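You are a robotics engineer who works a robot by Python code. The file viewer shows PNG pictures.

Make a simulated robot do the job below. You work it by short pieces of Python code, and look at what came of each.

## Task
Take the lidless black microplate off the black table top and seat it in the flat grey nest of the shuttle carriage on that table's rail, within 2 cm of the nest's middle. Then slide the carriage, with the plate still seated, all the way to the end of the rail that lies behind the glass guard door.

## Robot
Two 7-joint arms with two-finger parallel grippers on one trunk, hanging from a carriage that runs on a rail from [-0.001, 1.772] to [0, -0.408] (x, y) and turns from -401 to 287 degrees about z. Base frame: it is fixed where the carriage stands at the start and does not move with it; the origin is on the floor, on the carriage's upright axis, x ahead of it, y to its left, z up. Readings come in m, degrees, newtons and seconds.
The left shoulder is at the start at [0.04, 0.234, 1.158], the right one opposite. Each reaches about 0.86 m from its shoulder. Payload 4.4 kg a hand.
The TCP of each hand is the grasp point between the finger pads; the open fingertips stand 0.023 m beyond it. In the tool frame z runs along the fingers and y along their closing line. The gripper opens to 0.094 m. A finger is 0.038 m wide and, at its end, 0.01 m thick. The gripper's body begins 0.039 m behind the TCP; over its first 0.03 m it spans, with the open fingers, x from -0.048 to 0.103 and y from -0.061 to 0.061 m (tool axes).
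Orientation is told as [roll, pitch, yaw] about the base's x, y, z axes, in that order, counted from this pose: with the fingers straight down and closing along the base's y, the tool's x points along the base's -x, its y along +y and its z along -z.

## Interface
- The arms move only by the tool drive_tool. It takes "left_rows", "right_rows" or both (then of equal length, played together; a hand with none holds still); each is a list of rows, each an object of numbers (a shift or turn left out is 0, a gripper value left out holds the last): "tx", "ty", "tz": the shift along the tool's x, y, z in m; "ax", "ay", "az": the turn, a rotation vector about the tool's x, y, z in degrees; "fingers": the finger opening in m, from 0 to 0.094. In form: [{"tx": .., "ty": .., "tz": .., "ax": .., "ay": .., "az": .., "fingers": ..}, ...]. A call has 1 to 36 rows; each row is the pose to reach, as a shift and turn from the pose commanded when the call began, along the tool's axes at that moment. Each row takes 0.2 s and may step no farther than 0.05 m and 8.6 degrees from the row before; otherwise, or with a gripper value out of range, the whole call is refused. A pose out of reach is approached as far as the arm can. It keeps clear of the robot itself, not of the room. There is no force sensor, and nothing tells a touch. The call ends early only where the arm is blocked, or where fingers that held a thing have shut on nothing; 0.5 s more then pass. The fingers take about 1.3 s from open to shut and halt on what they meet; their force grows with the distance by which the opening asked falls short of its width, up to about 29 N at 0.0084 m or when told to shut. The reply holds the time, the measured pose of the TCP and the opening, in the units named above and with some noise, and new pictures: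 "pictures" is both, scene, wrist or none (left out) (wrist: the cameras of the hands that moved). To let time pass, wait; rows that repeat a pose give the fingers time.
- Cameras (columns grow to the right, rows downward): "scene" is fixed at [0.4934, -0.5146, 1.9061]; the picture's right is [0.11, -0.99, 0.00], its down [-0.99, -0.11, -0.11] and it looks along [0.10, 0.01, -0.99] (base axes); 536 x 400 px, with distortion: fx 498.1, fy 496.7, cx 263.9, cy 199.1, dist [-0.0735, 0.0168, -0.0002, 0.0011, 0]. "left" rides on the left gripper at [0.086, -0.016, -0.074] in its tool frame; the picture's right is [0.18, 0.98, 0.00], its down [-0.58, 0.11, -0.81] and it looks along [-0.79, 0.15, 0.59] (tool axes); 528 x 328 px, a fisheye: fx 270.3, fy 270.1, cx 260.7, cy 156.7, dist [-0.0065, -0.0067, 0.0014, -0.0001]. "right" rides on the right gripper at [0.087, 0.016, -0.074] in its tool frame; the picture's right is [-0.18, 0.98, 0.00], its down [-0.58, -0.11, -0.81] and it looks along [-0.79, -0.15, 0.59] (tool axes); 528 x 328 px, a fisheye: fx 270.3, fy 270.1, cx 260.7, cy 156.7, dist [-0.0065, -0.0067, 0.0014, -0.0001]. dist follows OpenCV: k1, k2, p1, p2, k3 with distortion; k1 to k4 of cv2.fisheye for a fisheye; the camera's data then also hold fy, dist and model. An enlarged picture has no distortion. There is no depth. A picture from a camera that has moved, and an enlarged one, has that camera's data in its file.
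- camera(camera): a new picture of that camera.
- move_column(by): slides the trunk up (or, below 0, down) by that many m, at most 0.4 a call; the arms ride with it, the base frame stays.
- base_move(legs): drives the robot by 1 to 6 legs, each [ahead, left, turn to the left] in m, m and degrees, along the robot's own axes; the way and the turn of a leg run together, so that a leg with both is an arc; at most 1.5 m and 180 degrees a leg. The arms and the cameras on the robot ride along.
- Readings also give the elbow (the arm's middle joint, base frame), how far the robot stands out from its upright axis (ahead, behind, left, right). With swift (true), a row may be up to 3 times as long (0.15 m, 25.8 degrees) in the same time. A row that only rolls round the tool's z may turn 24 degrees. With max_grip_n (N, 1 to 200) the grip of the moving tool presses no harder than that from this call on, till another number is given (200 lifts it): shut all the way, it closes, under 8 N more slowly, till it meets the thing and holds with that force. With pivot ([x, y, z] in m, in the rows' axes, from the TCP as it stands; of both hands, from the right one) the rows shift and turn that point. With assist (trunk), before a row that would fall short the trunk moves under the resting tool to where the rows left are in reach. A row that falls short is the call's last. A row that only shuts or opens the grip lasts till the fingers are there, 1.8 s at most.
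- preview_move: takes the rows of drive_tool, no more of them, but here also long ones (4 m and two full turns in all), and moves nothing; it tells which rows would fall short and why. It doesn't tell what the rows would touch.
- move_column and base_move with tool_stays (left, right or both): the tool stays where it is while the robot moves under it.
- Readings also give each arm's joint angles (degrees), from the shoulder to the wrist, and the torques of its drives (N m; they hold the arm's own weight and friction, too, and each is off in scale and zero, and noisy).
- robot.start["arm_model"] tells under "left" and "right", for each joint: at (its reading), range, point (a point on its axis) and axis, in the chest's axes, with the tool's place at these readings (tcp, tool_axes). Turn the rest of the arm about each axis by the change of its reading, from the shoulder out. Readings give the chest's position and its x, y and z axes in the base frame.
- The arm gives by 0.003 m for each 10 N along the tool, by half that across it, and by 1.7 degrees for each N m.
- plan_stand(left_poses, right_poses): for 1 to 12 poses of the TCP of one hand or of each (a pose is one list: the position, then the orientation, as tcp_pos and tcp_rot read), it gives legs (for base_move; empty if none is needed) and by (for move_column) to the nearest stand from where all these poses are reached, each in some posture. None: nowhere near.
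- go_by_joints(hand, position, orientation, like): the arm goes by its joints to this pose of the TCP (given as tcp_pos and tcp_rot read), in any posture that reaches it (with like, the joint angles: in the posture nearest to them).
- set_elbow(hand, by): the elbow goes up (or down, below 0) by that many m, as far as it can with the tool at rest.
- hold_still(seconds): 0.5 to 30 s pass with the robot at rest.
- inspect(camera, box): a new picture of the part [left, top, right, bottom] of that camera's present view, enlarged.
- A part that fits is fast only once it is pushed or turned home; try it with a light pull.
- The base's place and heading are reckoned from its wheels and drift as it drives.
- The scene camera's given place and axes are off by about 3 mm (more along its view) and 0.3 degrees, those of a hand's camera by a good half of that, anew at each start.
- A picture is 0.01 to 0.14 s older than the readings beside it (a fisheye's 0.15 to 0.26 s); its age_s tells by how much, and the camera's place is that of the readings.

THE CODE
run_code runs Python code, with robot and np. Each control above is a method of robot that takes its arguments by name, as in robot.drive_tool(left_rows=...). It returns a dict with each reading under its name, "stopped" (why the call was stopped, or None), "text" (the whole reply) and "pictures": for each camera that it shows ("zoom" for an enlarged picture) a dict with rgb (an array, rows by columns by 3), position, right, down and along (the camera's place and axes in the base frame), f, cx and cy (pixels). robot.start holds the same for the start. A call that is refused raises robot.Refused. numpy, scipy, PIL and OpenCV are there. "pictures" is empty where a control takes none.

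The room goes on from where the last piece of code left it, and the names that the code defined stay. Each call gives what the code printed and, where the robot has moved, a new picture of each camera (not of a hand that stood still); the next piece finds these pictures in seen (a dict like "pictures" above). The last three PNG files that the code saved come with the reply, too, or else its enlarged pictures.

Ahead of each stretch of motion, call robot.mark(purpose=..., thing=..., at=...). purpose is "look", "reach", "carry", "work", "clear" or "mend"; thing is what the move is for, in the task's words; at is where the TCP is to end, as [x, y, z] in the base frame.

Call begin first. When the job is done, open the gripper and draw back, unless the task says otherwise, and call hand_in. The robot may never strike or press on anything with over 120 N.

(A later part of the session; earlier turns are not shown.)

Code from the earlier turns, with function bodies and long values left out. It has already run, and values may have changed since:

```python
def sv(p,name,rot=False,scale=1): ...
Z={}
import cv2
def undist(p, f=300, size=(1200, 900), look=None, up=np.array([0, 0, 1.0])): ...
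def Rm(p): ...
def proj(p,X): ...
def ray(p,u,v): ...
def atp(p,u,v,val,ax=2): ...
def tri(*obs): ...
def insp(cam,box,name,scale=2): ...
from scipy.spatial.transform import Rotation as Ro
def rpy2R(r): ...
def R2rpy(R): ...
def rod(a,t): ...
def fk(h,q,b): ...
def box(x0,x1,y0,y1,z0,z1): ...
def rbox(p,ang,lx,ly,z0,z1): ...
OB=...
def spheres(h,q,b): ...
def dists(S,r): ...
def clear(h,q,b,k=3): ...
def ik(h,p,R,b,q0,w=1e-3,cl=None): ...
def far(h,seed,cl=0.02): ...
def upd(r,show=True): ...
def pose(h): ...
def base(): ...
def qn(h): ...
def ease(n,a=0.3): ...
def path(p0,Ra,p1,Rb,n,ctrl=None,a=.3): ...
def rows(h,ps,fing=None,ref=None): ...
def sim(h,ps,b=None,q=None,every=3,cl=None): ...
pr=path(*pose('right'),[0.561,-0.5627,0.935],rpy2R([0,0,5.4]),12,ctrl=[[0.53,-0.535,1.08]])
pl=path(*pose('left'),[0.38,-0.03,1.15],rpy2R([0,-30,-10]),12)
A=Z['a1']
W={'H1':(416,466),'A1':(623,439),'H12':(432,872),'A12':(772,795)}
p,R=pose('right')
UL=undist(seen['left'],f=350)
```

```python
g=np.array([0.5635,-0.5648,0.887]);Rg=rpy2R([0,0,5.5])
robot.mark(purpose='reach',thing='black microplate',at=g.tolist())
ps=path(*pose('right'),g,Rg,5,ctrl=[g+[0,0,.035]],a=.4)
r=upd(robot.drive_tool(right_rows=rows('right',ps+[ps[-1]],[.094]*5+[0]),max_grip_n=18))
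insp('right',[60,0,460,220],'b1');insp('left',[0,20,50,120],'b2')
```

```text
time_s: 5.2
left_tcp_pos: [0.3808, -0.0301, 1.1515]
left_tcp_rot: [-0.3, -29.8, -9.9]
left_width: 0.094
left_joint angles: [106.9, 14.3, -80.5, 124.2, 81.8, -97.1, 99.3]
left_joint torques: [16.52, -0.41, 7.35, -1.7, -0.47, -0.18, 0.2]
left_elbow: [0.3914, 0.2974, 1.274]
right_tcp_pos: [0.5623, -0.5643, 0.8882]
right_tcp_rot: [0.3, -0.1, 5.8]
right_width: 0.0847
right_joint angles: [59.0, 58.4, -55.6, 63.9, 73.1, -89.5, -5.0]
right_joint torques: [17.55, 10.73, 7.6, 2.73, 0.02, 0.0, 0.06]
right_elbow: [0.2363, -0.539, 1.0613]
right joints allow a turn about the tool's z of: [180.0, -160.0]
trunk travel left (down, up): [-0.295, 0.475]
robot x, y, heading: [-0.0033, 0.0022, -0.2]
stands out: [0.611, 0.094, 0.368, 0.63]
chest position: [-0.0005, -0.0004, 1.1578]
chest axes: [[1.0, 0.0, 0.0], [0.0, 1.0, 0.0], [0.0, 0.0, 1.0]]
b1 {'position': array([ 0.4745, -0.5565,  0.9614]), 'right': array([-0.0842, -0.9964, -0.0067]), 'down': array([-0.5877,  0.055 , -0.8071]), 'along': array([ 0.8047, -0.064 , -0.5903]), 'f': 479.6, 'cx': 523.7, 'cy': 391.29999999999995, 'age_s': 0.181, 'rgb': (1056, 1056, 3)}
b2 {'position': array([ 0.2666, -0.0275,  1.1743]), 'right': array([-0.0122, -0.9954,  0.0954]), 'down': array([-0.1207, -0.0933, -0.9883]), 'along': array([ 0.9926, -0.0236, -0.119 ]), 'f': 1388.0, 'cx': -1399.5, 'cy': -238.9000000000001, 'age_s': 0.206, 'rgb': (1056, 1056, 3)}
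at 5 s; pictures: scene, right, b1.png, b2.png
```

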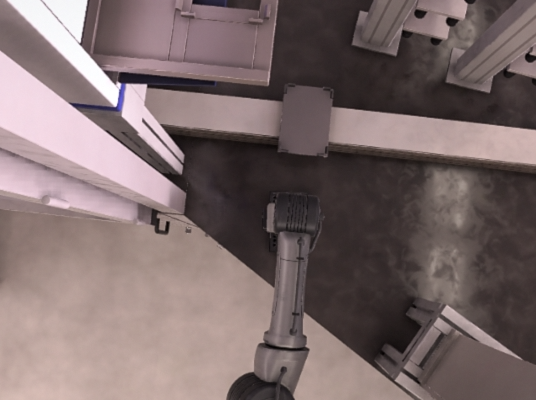

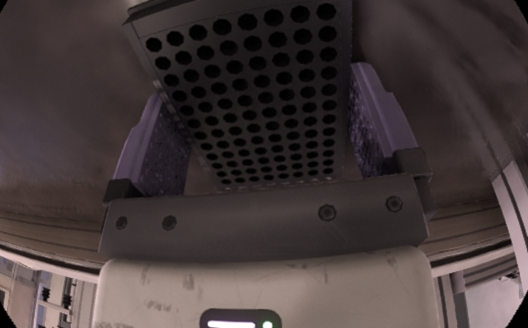

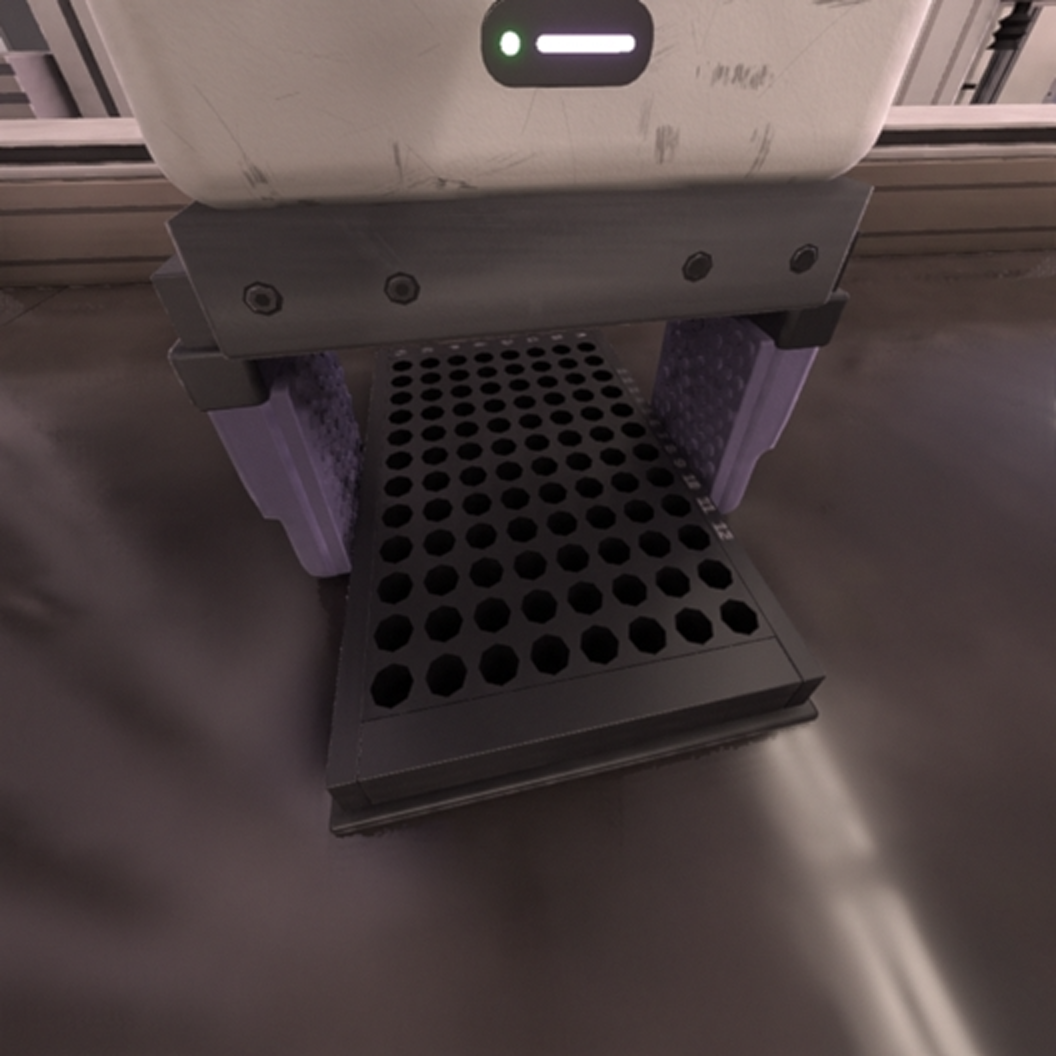

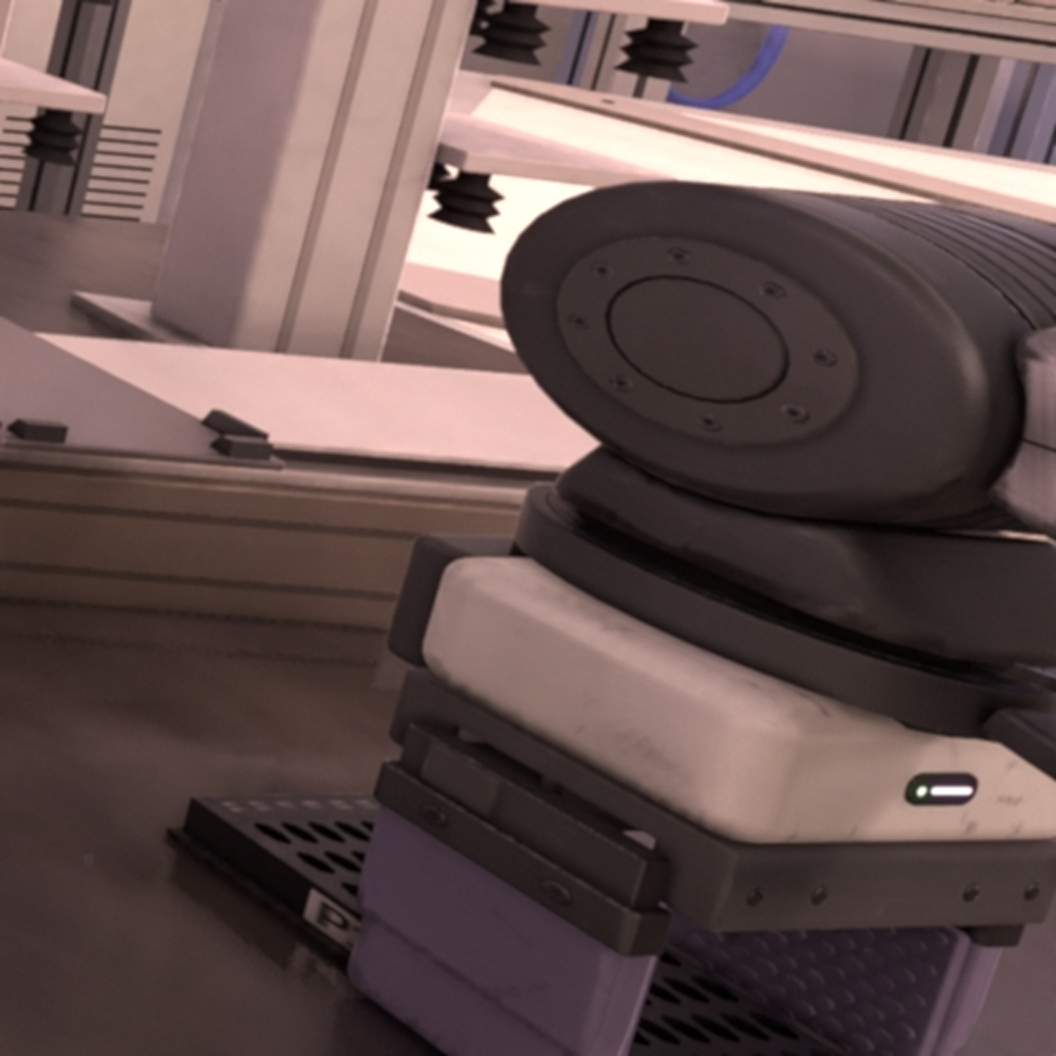

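```python
def pnp(p,obj,uv):
    K=np.array([[p['f'],0,p['cx']],[0,p['f'],p['cy']],[0,0,1]])
    ok,rv,tv=cv2.solvePnP(np.array(obj,float),np.array(uv,float),K,None,flags=cv2.SOLVEPNP_SQPNP)
    rv,tv=cv2.solvePnPRefineLM(np.array(obj,float),np.array(uv,float),K,None,rv,tv)
    return p['position']+Rm(p).T@tv[:,0],Rm(p).T@cv2.Rodrigues(rv)[0]
WO=[[.0495,.0315,0],[.0495,-.0315,0],[-.0495,.0315,0],[-.0495,-.0315,0]]
c,Rp=pnp(Z['a1'],WO,list(W.values()));print(c,Ro.from_matrix(Rp).as_euler('xyz',degrees=True))
c,Rp=pnp(Z['b1'],WO,[(401,366),(586,348),(392,685),(738,617)]);print(c,Ro.from_matrix(Rp).as_euler('xyz',degrees=True))
p,R=pose('right');print('in tool',R.T@(c-p))
for x in (0.718,0.722,0.726,0.73):
    print(x,atp(Z['b1'],10,144,x,0),atp(Z['b1'],1040,128,x,0),atp(A,10,175,x,0),atp(A,1040,146,x,0),atp(Z['r4'],100,498,x,0))
print(tri((Z['b2'],283,463),(Z['nest'],364,359)))
OB['table']=box(.555,1.5,-1.5,.37,0,.86);OB['table2']=rbox((.5542,-.3435),-123.2,1.2,.7,0,.86);OB['rail']=box(.72,.80,-1.33,.33,.86,.928)
OB['inner']=box(.853,1.3,-.29,.17,.86,.96)
insp('right',[440,170,528,320],'b3')
ps=path(*pose('right'),[0.563,-0.565,1.0],rpy2R([0.3,0,-22]),8,ctrl=[[0.5623,-0.5643,0.96]])
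q1=sim('right',ps)
for t in np.linspace(0,1,6):
    b=(-0.26*t,22*t,1.158);print(b,fk('right',q1,b)[0],clear('right',q1,b),clear('left',qn('left'),b,1))
print(sim('right',[(np.array([0.765,-0.573,0.96]),rpy2R([0,0,0]))],b,q1))
```

```text
[ 0.5644 -0.5652  0.8738] [0.0139 0.1585 5.5094]
[ 0.5643 -0.5633  0.8747] [0.4766 0.0275 5.8838]
in tool [-0.0021  0.0007  0.0136]
0.718 [ 0.718  -0.3583  0.9275] [ 0.718  -0.8306  0.9251] [ 0.718  -0.382   0.9267] [ 0.718  -0.7805  0.9274] [ 0.718  -0.3433  0.9314]
0.722 [ 0.722  -0.3551  0.9269] [ 0.722  -0.8351  0.9245] [ 0.722  -0.3792  0.9253] [ 0.722  -0.7842  0.926 ] [ 0.722  -0.3433  0.929 ]
0.726 [ 0.726  -0.3518  0.9263] [ 0.726  -0.8396  0.9239] [ 0.726  -0.3763  0.924 ] [ 0.726  -0.7879  0.9247] [ 0.726  -0.3432  0.9267]
0.73 [ 0.73   -0.3486  0.9258] [ 0.73   -0.8441  0.9233] [ 0.73   -0.3735  0.9226] [ 0.73   -0.7916  0.9233] [ 0.73   -0.3432  0.9244]
(array([ 0.6917, -0.6189,  0.9413]), [0.0005, 0.0005])
b3 {'position': array([ 0.4745, -0.5565,  0.9614]), 'right': array([-0.0842, -0.9964, -0.0067]), 'down': array([-0.5877,  0.055 , -0.8071]), 'along': array([ 0.8047, -0.064 , -0.5903]), 'f': 506.2, 'cx': 1084.5, 'cy': 1084.5, 'age_s': 0.181, 'rgb': (1056, 1056, 3)}
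0 [ 60.  59. -55.  64.  73. -90.  -4.] 0.0 [ 0.2361 -0.5409  1.0629] [(0.033, 'table', 20), (0.033, 'table2', 20), (0.124, 'rail', 16)]
3 [ 64.  60. -54.  67.  73. -97.  10.] 0.0 [ 0.2373 -0.5456  1.0827] [(0.092, 'table', 20), (0.092, 'table2', 20), (0.144, 'rail', 20)]
6 [  68.   60.  -52.   67.   73. -102.   23.] 0.0 [ 0.2421 -0.5458  1.0976] [(0.137, 'table', 20), (0.137, 'table2', 20), (0.157, 'gpost', 17)]
7 [  69.   60.  -52.   67.   73. -103.   24.] 0.0 [ 0.2425 -0.5457  1.0986] [(0.14, 'table', 20), (0.14, 'table2', 20), (0.155, 'tray', 15)]
(np.float64(-0.0), np.float64(0.0), 1.158) [ 0.563  -0.5646  1.0002] [(0.14, 'table', 20), (0.14, 'table2', 20), (0.155, 'tray', 15)] [(0.043, 'door', 6)]
(np.float64(-0.052000000000000005), np.float64(4.4), 1.158) [ 0.6047 -0.5717  1.0002] [(0.123, 'stand', 6), (0.128, 'rail', 20), (0.131, 'dev', 6)] [(0.067, 'door', 6)]
(np.float64(-0.10400000000000001), np.float64(8.8), 1.158) [ 0.6427 -0.5758  1.0002] [(0.098, 'stand', 6), (0.1, 'rail', 20), (0.106, 'dev', 6)] [(0.093, 'door', 6)]
(np.float64(-0.15600000000000003), np.float64(13.200000000000003), 1.158) [ 0.6771 -0.5771  1.0002] [(0.082, 'rail', 20), (0.085, 'stand', 6), (0.094, 'dev', 6)] [(0.121, 'door', 6)]
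(np.float64(-0.20800000000000002), np.float64(17.6), 1.158) [ 0.7074 -0.5759  1.0002] [(0.073, 'rail', 20), (0.083, 'stand', 6), (0.092, 'dev', 6)] [(0.132, 'door', 20)]
(np.float64(-0.26), np.float64(22.0), 1.158) [ 0.7335 -0.5726  1.0002] [(0.072, 'rail', 20), (0.083, 'stand', 6), (0.091, 'dev', 6)] [(0.139, 'door', 20)]
0 [ 69.  54. -54.  55.  69. -98.  18.] 0.0 [ 0.4472 -0.6428  1.0893] [(0.032, 'rail', 20), (0.095, 'hotel', 15), (0.1, 'table', 20)]
[ 69.1278  54.0213 -54.2699  54.7925  69.2765 -97.6948  17.5433]
at 5 s; pictures: b3.png
```

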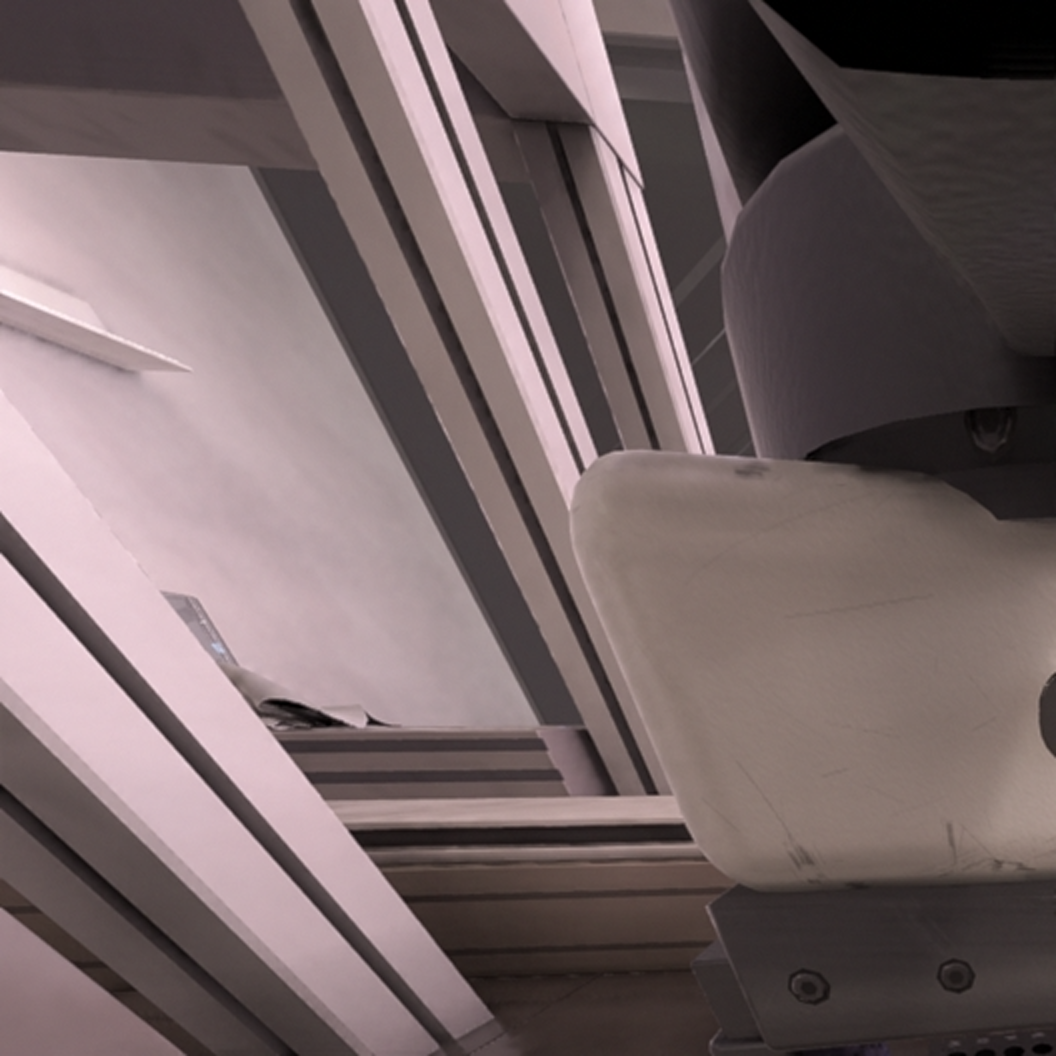

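```python
print([atp(Z['b3'],u,v,-0.326,1) for u,v in [(662,790),(597,452),(580,470),(590,127),(640,172)]],atp(Z['b3'],612,793,.856,0),atp(Z['b3'],538,730,.856,0))
robot.mark(purpose='carry',thing='black microplate to the nest of the shuttle carriage',at=[0.763,-0.573,0.962])
r=upd(robot.drive_tool(right_rows=rows('right',ps),pictures='wrist'),False)
print(r['stopped'],r['right_tcp_pos'],r['right_width'],r['right_elbow'])
def leg(dy,dh):
    h=np.radians(base()[1]+dh/2);k=1/np.sinc(np.radians(dh)/2/np.pi)
    return [float(dy*np.sin(h)*k),float(dy*np.cos(h)*k),float(dh)]
insp('right',[60,0,460,220],'c1')
```

```text
[array([ 0.8558, -0.326 ,  0.9253]), array([ 0.9261, -0.326 ,  1.0798]), array([ 0.9027, -0.326 ,  1.0673]), array([ 1.0465, -0.326 ,  1.2313]), array([ 1.1021, -0.326 ,  1.2433])] [ 0.856  -0.296   0.9242] [ 0.856  -0.2725  0.9562]
None [0.5643, -0.5654, 0.9989] 0.0847 [0.2437, -0.5461, 1.1046]
c1 {'position': array([ 0.4886, -0.5181,  1.0726]), 'right': array([-0.5396, -0.842 , -0.0002]), 'down': array([-0.5003,  0.321 , -0.8042]), 'along': array([ 0.6772, -0.4338, -0.5944]), 'f': 479.6, 'cx': 523.7, 'cy': 391.29999999999995, 'age_s': 0.178, 'rgb': (1056, 1056, 3)}
at 7 s; pictures: scene, right, c1.png
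```

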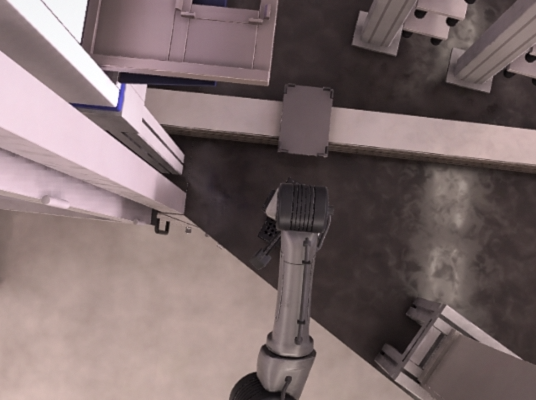

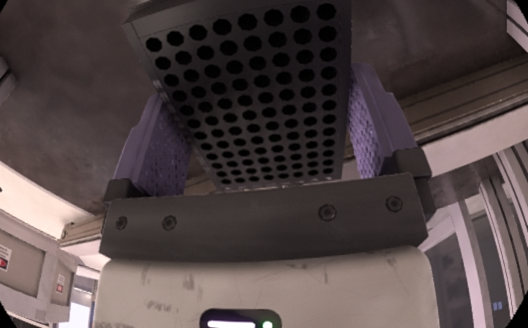

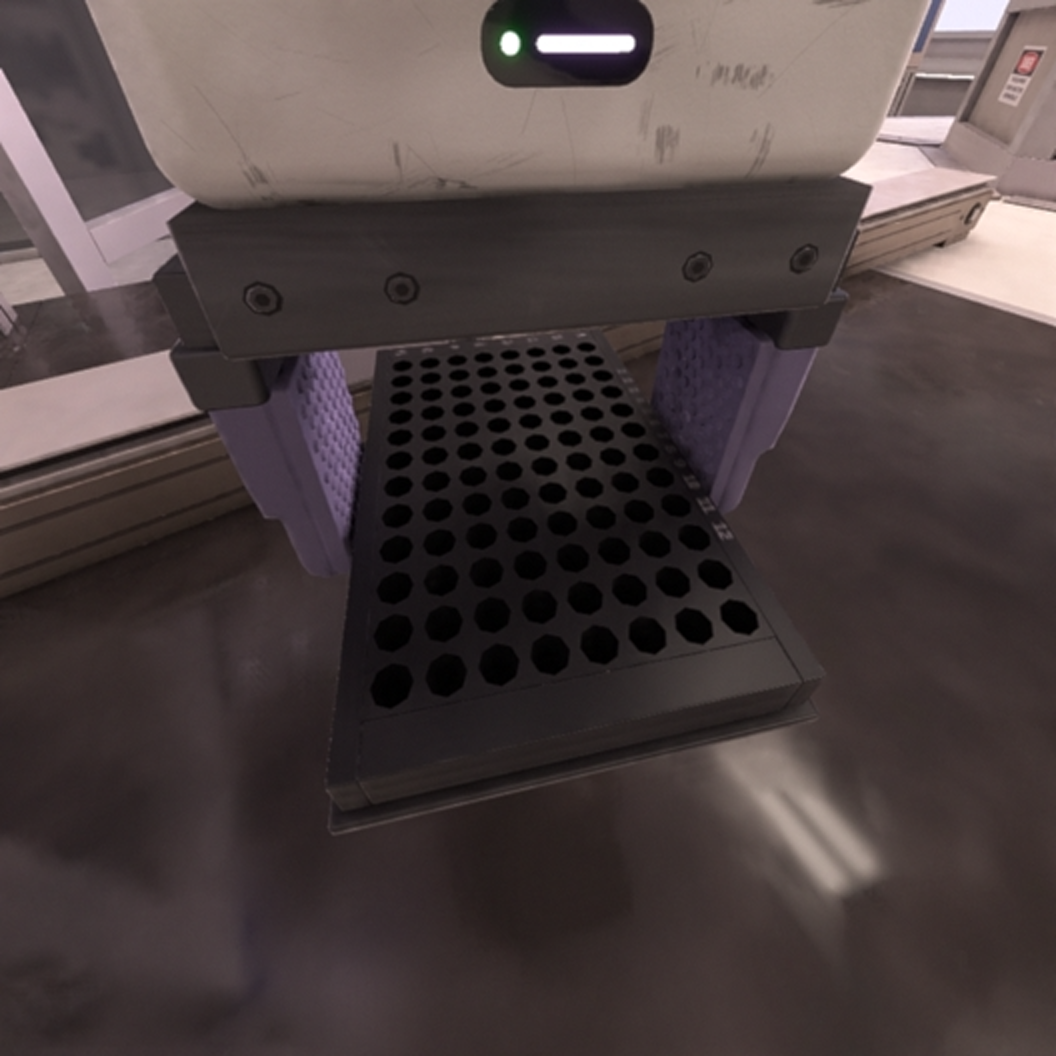

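```python
OB['rpost']=box(1.04,1.1,-.327,-.28,.86,1.23)
print(leg(-0.26,22))
r=upd(robot.base_move(legs=[leg(-0.26,22)]))
insp('right',[0,0,528,328],'d1');insp('right',[150,0,380,60],'d2');insp('scene',[260,75,360,185],'d3')
```

```text
[-0.04991641660703782, -0.2567977015185835, 22.0]
time_s: 9.4
left_tcp_pos: [0.3628, -0.1452, 1.1506]
left_tcp_rot: [-0.3, -29.8, 12.2]
left_width: 0.094
left_joint angles: [106.9, 14.3, -80.5, 124.2, 81.8, -97.1, 99.3]
left_joint torques: [15.93, -0.61, 7.49, -1.76, -0.5, -0.2, 0.24]
left_elbow: [0.2537, 0.1646, 1.271]
right_tcp_pos: [0.7346, -0.5709, 0.9969]
right_tcp_rot: [0.1, 0.1, 0.2]
right_width: 0.0847
right_joint angles: [69.2, 59.9, -53.8, 66.8, 73.3, -102.2, 23.9]
right_joint torques: [18.05, 7.86, 8.1, 2.86, 0.03, 0.07, 0.07]
right_elbow: [0.4303, -0.6729, 1.0998]
trunk travel left (down, up): [-0.295, 0.475]
robot x, y, heading: [-0.0022, -0.2593, 22.3]
stands out: [0.613, 0.094, 0.368, 0.633]
chest position: [-0.0004, -0.2593, 1.157]
chest axes: [[0.926, 0.3776, -0.0003], [-0.3776, 0.926, 0.0], [0.0003, 0.0001, 1.0]]
d1 {'position': array([ 0.6477, -0.5538,  1.0738]), 'right': array([-0.182 , -0.9833, -0.0034]), 'down': array([-0.5837,  0.1109, -0.8044]), 'along': array([ 0.7913, -0.1443, -0.594 ]), 'f': 246.2, 'cx': 526.9, 'cy': 526.9, 'age_s': 0.177, 'rgb': (1056, 1056, 3)}
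d2 {'position': array([ 0.6477, -0.5538,  1.0738]), 'right': array([-0.182 , -0.9833, -0.0034]), 'down': array([-0.5837,  0.1109, -0.8044]), 'along': array([ 0.7913, -0.1443, -0.594 ]), 'f': 1011.0, 'cx': 549.9, 'cy': -24.700000000000045, 'age_s': 0.177, 'rgb': (1056, 1056, 3)}
d3 {'position': array([ 0.4934, -0.5146,  1.9061]), 'right': array([ 0.107 , -0.9943,  0.    ]), 'down': array([-0.9887, -0.1064, -0.1054]), 'along': array([ 0.1048,  0.0113, -0.9944]), 'f': 3547.8, 'cx': 206.3, 'cy': 892.3, 'age_s': 0.039, 'rgb': (792, 1072, 3)}
at 9 s; pictures: scene, right, left, d1.png, d2.png, d3.png
```

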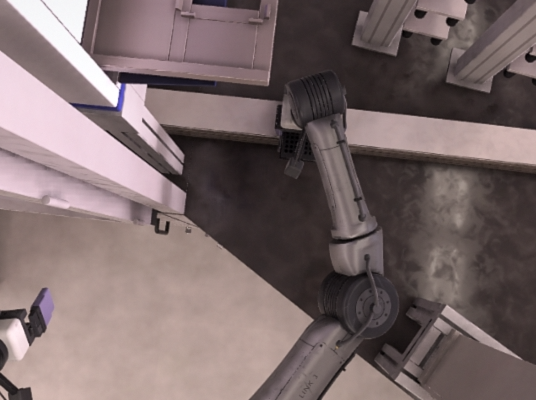

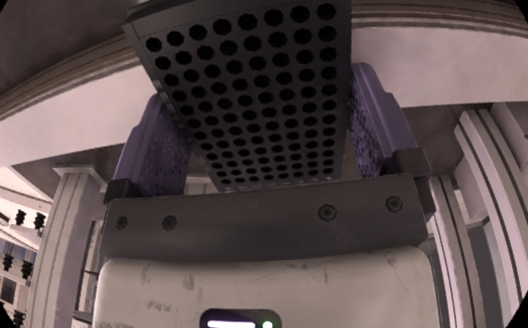

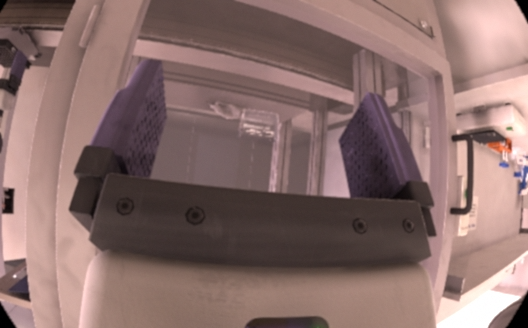

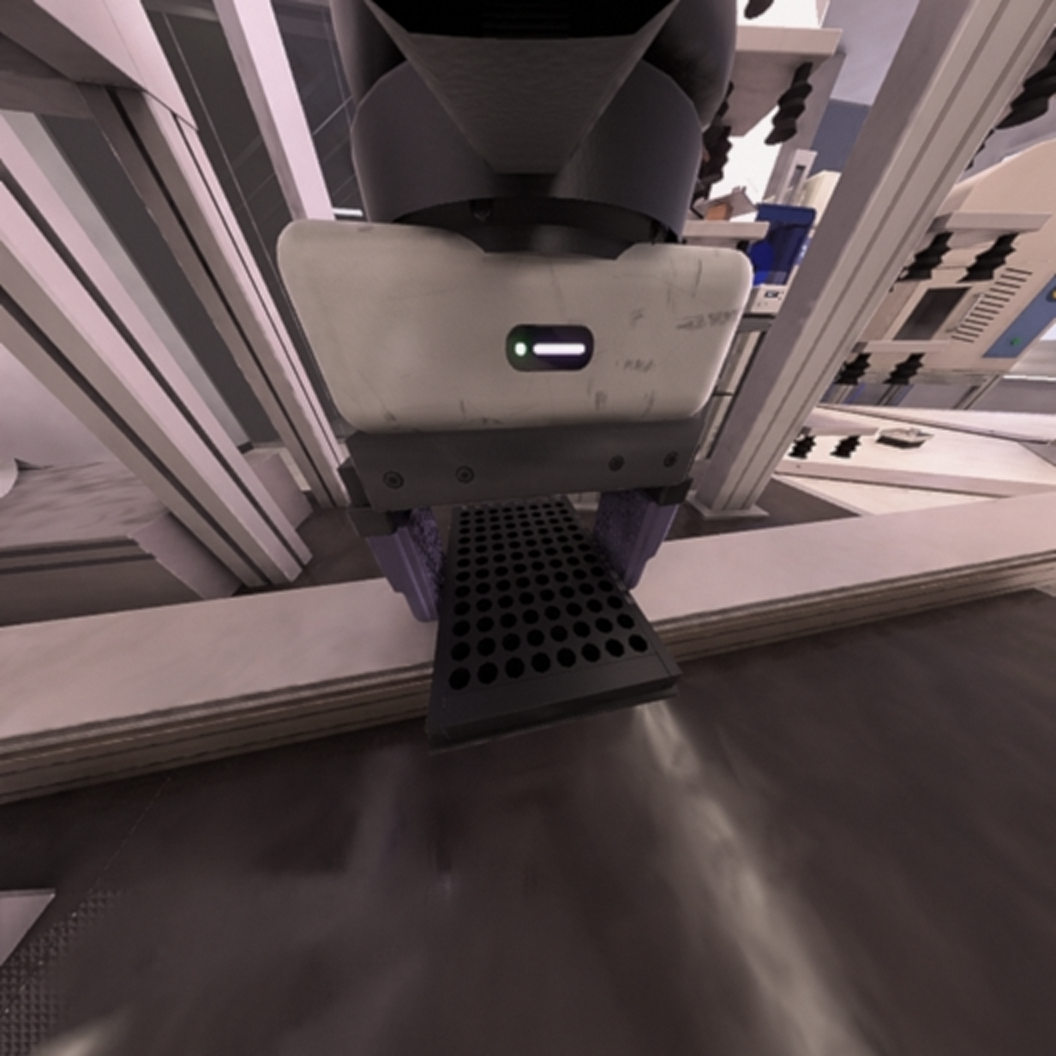

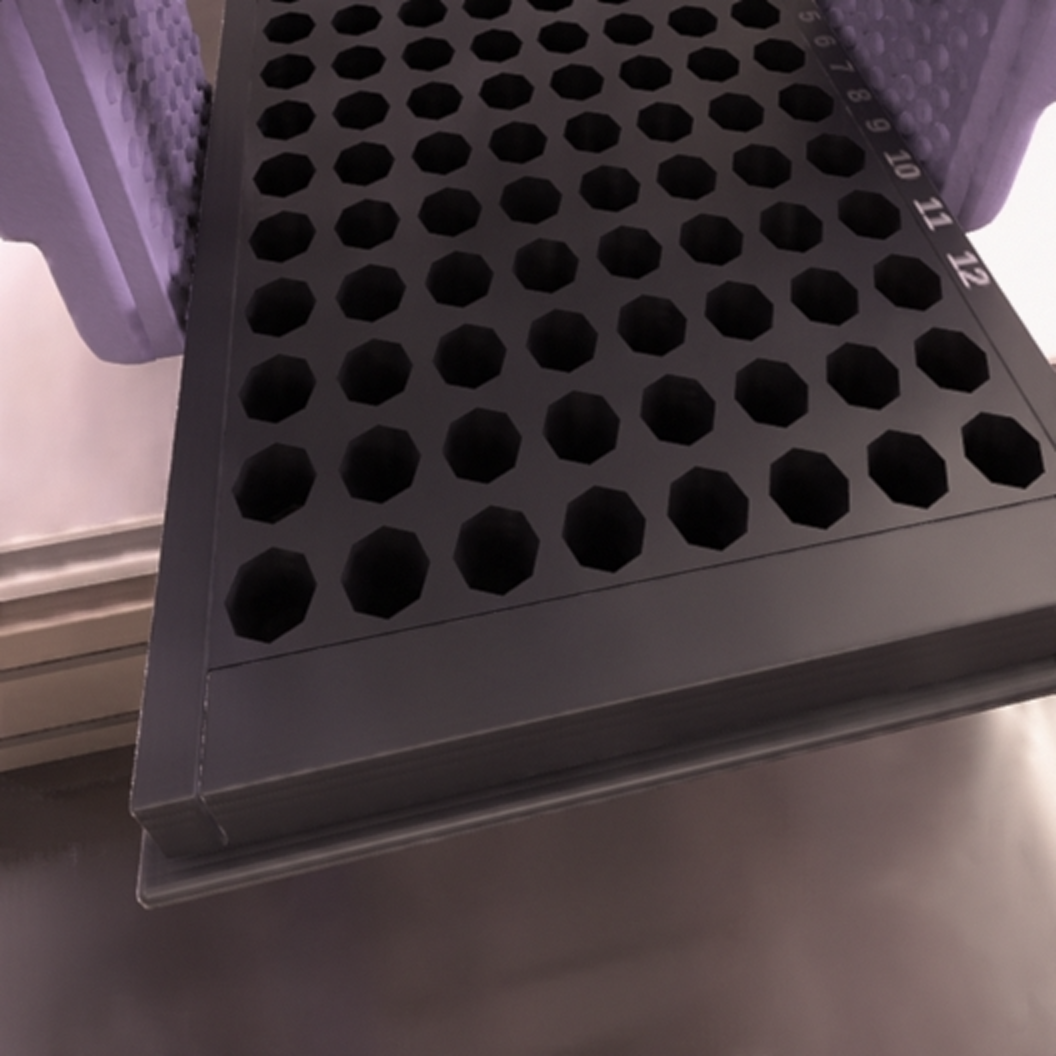

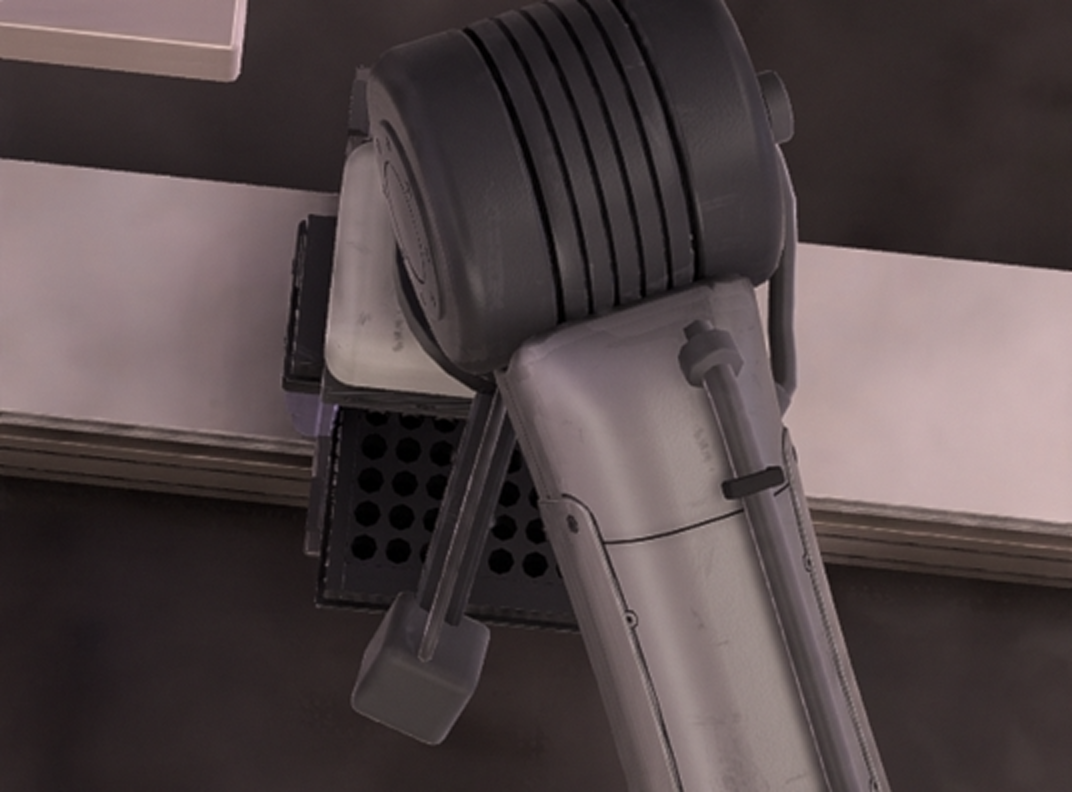

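```python
print('mid post',[atp(Z['d1'],u,v,.86) for u,v in [(312,557),(291,582),(245,587)]])
p,R=pose('right')
cT=np.array([-0.0021,0.0007,0.0136])
H12=p+R@(cT+[.0495,.0315,0]);print('H12 robot',H12)
for dz in (0,0.004,0.008):
    s=atp(Z['d3'],363.5,548,H12[2]+dz);off=H12-s
    for zn in (0.930,0.933):
        C=np.array([atp(Z['nest'],*uv,zn+dz) for uv in [(149.5,336),(364,359),(180,41),(392,63)]])
        print(dz,zn,'off',off,'nest',C.mean(0)+off,C[2]-C[0],C[0]-C[1])
for z in (0.925,0.928):
    print(z,[atp(Z['d1'],u,v,z) for u,v in [(0,738),(430,664),(660,620),(1050,540)]],[atp(Z['d1'],u,v,z) for u,v in [(0,628),(380,578),(680,540),(1050,493)]])
insp('left',[0,0,50,110],'d4');insp('scene',[270,130,300,170],'d5')
```

```text
mid post [array([ 0.9202, -0.3282,  0.86  ]), array([ 0.8793, -0.3256,  0.86  ]), array([ 0.8807, -0.2796,  0.86  ])]
H12 robot [ 0.6871 -0.5388  0.9834]
0 0.93 off [ 0.001  -0.0032  0.    ] nest [ 0.7657 -0.5735  0.93  ] [0.1402 0.0004 0.    ] [0.0001 0.0988 0.    ]
0 0.933 off [ 0.001  -0.0032  0.    ] nest [ 0.7648 -0.5733  0.933 ] [0.1397 0.0004 0.    ] [0.0001 0.0985 0.    ]
0.004 0.93 off [ 0.0019 -0.0033 -0.004 ] nest [ 0.7654 -0.5734  0.93  ] [0.1396 0.0004 0.    ] [0.0001 0.0983 0.    ]
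0.004 0.933 off [ 0.0019 -0.0033 -0.004 ] nest [ 0.7645 -0.5732  0.933 ] [0.1392 0.0004 0.    ] [0.0001 0.098  0.    ]
0.008 0.93 off [ 0.0027 -0.0034 -0.008 ] nest [ 0.7651 -0.5732  0.93  ] [0.139  0.0004 0.    ] [0.0001 0.0979 0.    ]
0.008 0.933 off [ 0.0027 -0.0034 -0.008 ] nest [ 0.7643 -0.5731  0.933 ] [0.1386 0.0004 0.    ] [0.0001 0.0976 0.    ]
0.925 [array([ 0.727 , -0.3142,  0.925 ]), array([ 0.7246, -0.5103,  0.925 ]), array([ 0.7258, -0.6586,  0.925 ]), array([ 0.734 , -1.0685,  0.925 ])] [array([ 0.8004, -0.2284,  0.925 ]), array([ 0.8004, -0.4625,  0.925 ]), array([ 0.7984, -0.7284,  0.925 ]), array([ 0.7948, -1.2361,  0.925 ])]
0.928 [array([ 0.7254, -0.319 ,  0.928 ]), array([ 0.7231, -0.5111,  0.928 ]), array([ 0.7242, -0.6565,  0.928 ]), array([ 0.7323, -1.0581,  0.928 ])] [array([ 0.7973, -0.2349,  0.928 ]), array([ 0.7973, -0.4644,  0.928 ]), array([ 0.7954, -0.7249,  0.928 ]), array([ 0.7919, -1.2223,  0.928 ])]
d4 {'position': array([ 0.2576, -0.1837,  1.1738]), 'right': array([ 0.3632, -0.9266,  0.0973]), 'down': array([-0.0762, -0.1336, -0.988 ]), 'along': array([ 0.9286,  0.3514, -0.1191]), 'f': 550.0, 'cx': -124.70000000000005, 'cy': -124.70000000000005, 'age_s': 0.201, 'rgb': (1056, 1056, 3)}
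d5 {'position': array([ 0.4934, -0.5146,  1.9061]), 'right': array([ 0.107 , -0.9943,  0.    ]), 'down': array([-0.9887, -0.1064, -0.1054]), 'along': array([ 0.1048,  0.0113, -0.9944]), 'f': 9805.2, 'cx': 120.5, 'cy': 1365.9, 'age_s': 0.039, 'rgb': (792, 1072, 3)}
at 9 s; pictures: d4.png, d5.png
```

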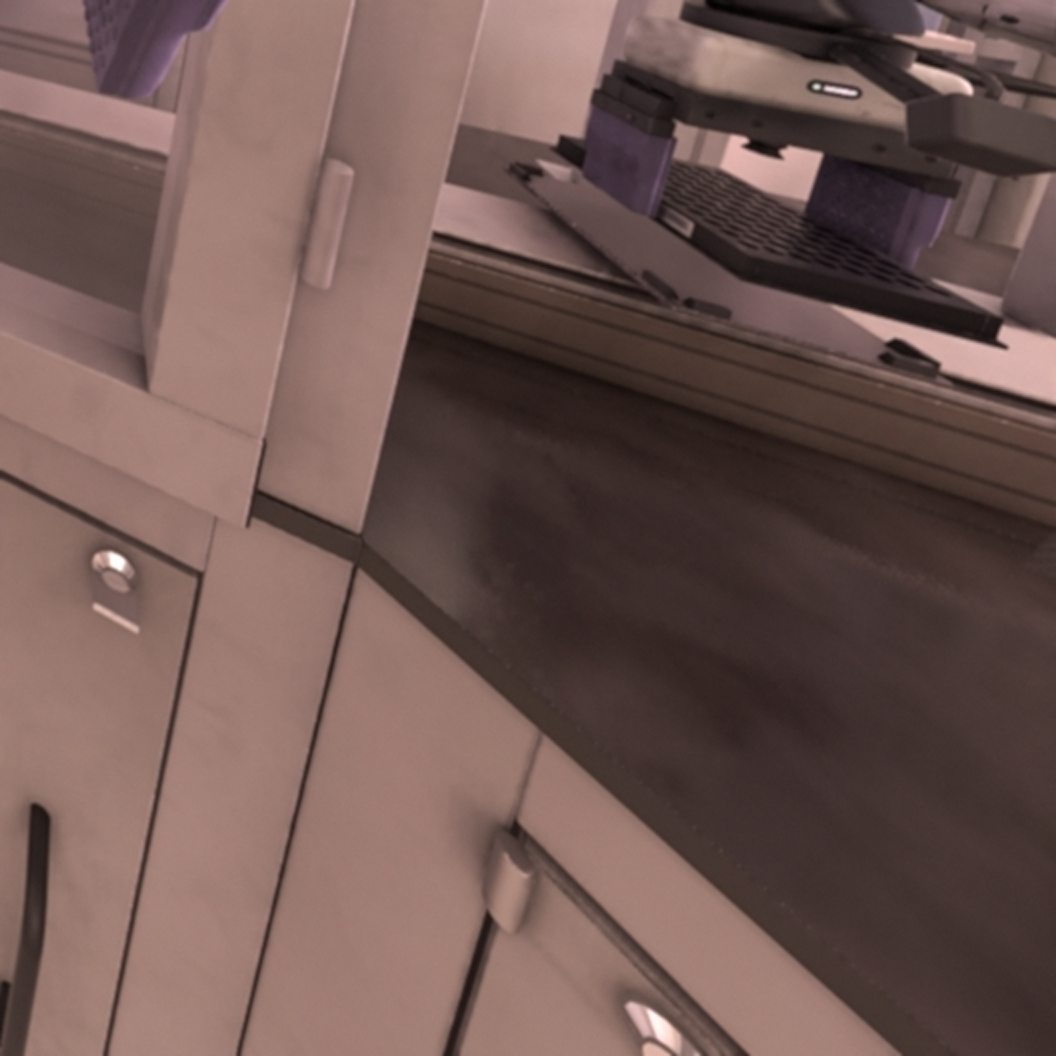

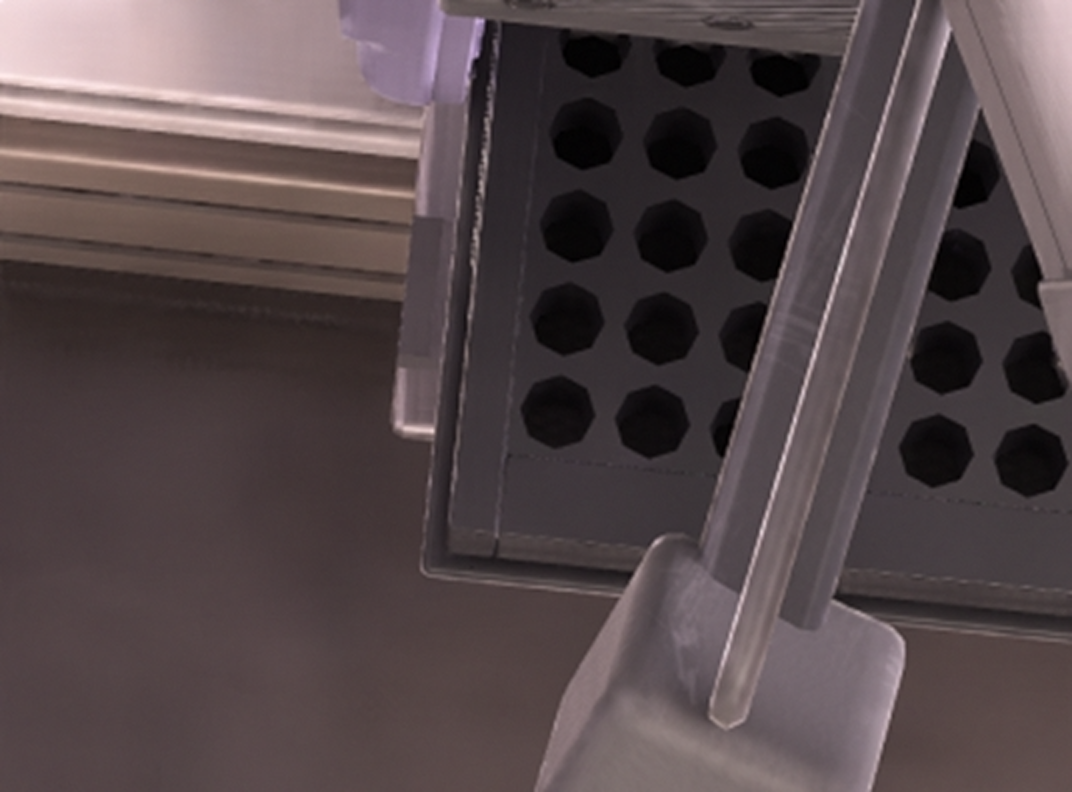

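```python
OB['midpost']=box(.877,.922,-.327,-.279,.86,1.23)
print(tri((Z['d4'],949,381),(Z['nest'],364,359)),tri((Z['d4'],674,309),(Z['nest'],149.5,336)))
print('plate NR bottom pred',proj(Z['d4'],p+R@(cT+[.0639,-.0427,.0144])))
g=np.array([0.7625,-0.5739,0.972]);Rg=rpy2R([0,0,0.0])
ps=path(*pose('right'),g,Rg,5,ctrl=[g+[0,0,.022]],a=.4)
r=upd(robot.drive_tool(right_rows=rows('right',ps)))
insp('right',[60,0,460,220],'e1');insp('left',[0,0,30,80],'e2');insp('scene',[270,130,300,170],'e3')
```

```text
(array([ 0.691 , -0.6192,  0.9427]), [0.0011, 0.0011]) (array([ 0.6911, -0.5225,  0.9398]), [0.0021, 0.0021])
plate NR bottom pred [[997.419 359.425]]
time_s: 10.8
left_tcp_pos: [0.3629, -0.1454, 1.1507]
left_tcp_rot: [-0.2, -29.8, 12.2]
left_width: 0.094
left_joint angles: [106.9, 14.3, -80.5, 124.2, 81.8, -97.1, 99.3]
left_joint torques: [16.22, -0.24, 7.46, -1.82, -0.45, -0.18, 0.19]
left_elbow: [0.2537, 0.1646, 1.271]
right_tcp_pos: [0.7629, -0.574, 0.9735]
right_tcp_rot: [0.1, 0.1, 0.2]
right_width: 0.0847
right_joint angles: [70.3, 55.0, -54.8, 56.0, 70.1, -99.0, 17.9]
right_joint torques: [19.73, 6.61, 7.33, 2.92, -0.07, -0.11, 0.05]
right_elbow: [0.4453, -0.6457, 1.0953]
right joints allow a turn about the tool's z of: [160.0, -190.0]
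trunk travel left (down, up): [-0.295, 0.475]
robot x, y, heading: [-0.0022, -0.2598, 22.3]
stands out: [0.639, 0.094, 0.368, 0.638]
chest position: [-0.0003, -0.2595, 1.157]
chest axes: [[0.9259, 0.3778, -0.0001], [-0.3778, 0.9259, 0.0001], [0.0001, 0.0, 1.0]]
e1 {'position': array([ 0.6762, -0.5565,  1.047 ]), 'right': array([-0.1797, -0.9838, -0.0006]), 'down': array([-0.5838,  0.1071, -0.8049]), 'along': array([ 0.7918, -0.1443, -0.5935]), 'f': 479.6, 'cx': 523.7, 'cy': 391.29999999999995, 'age_s': 0.154, 'rgb': (1056, 1056, 3)}
e2 {'position': array([ 0.2578, -0.1839,  1.1739]), 'right': array([ 0.3633, -0.9266,  0.0972]), 'down': array([-0.076 , -0.1334, -0.9881]), 'along': array([ 0.9285,  0.3516, -0.1189]), 'f': 607.0, 'cx': -246.70000000000005, 'cy': -246.70000000000005, 'age_s': 0.212, 'rgb': (1056, 1056, 3)}
e3 {'position': array([ 0.4934, -0.5146,  1.9061]), 'right': array([ 0.107 , -0.9943,  0.    ]), 'down': array([-0.9887, -0.1064, -0.1054]), 'along': array([ 0.1048,  0.0113, -0.9944]), 'f': 9805.2, 'cx': 120.5, 'cy': 1365.9, 'age_s': 0.016, 'rgb': (792, 1072, 3)}
at 11 s; pictures: scene, right, e1.png, e2.png, e3.png
```

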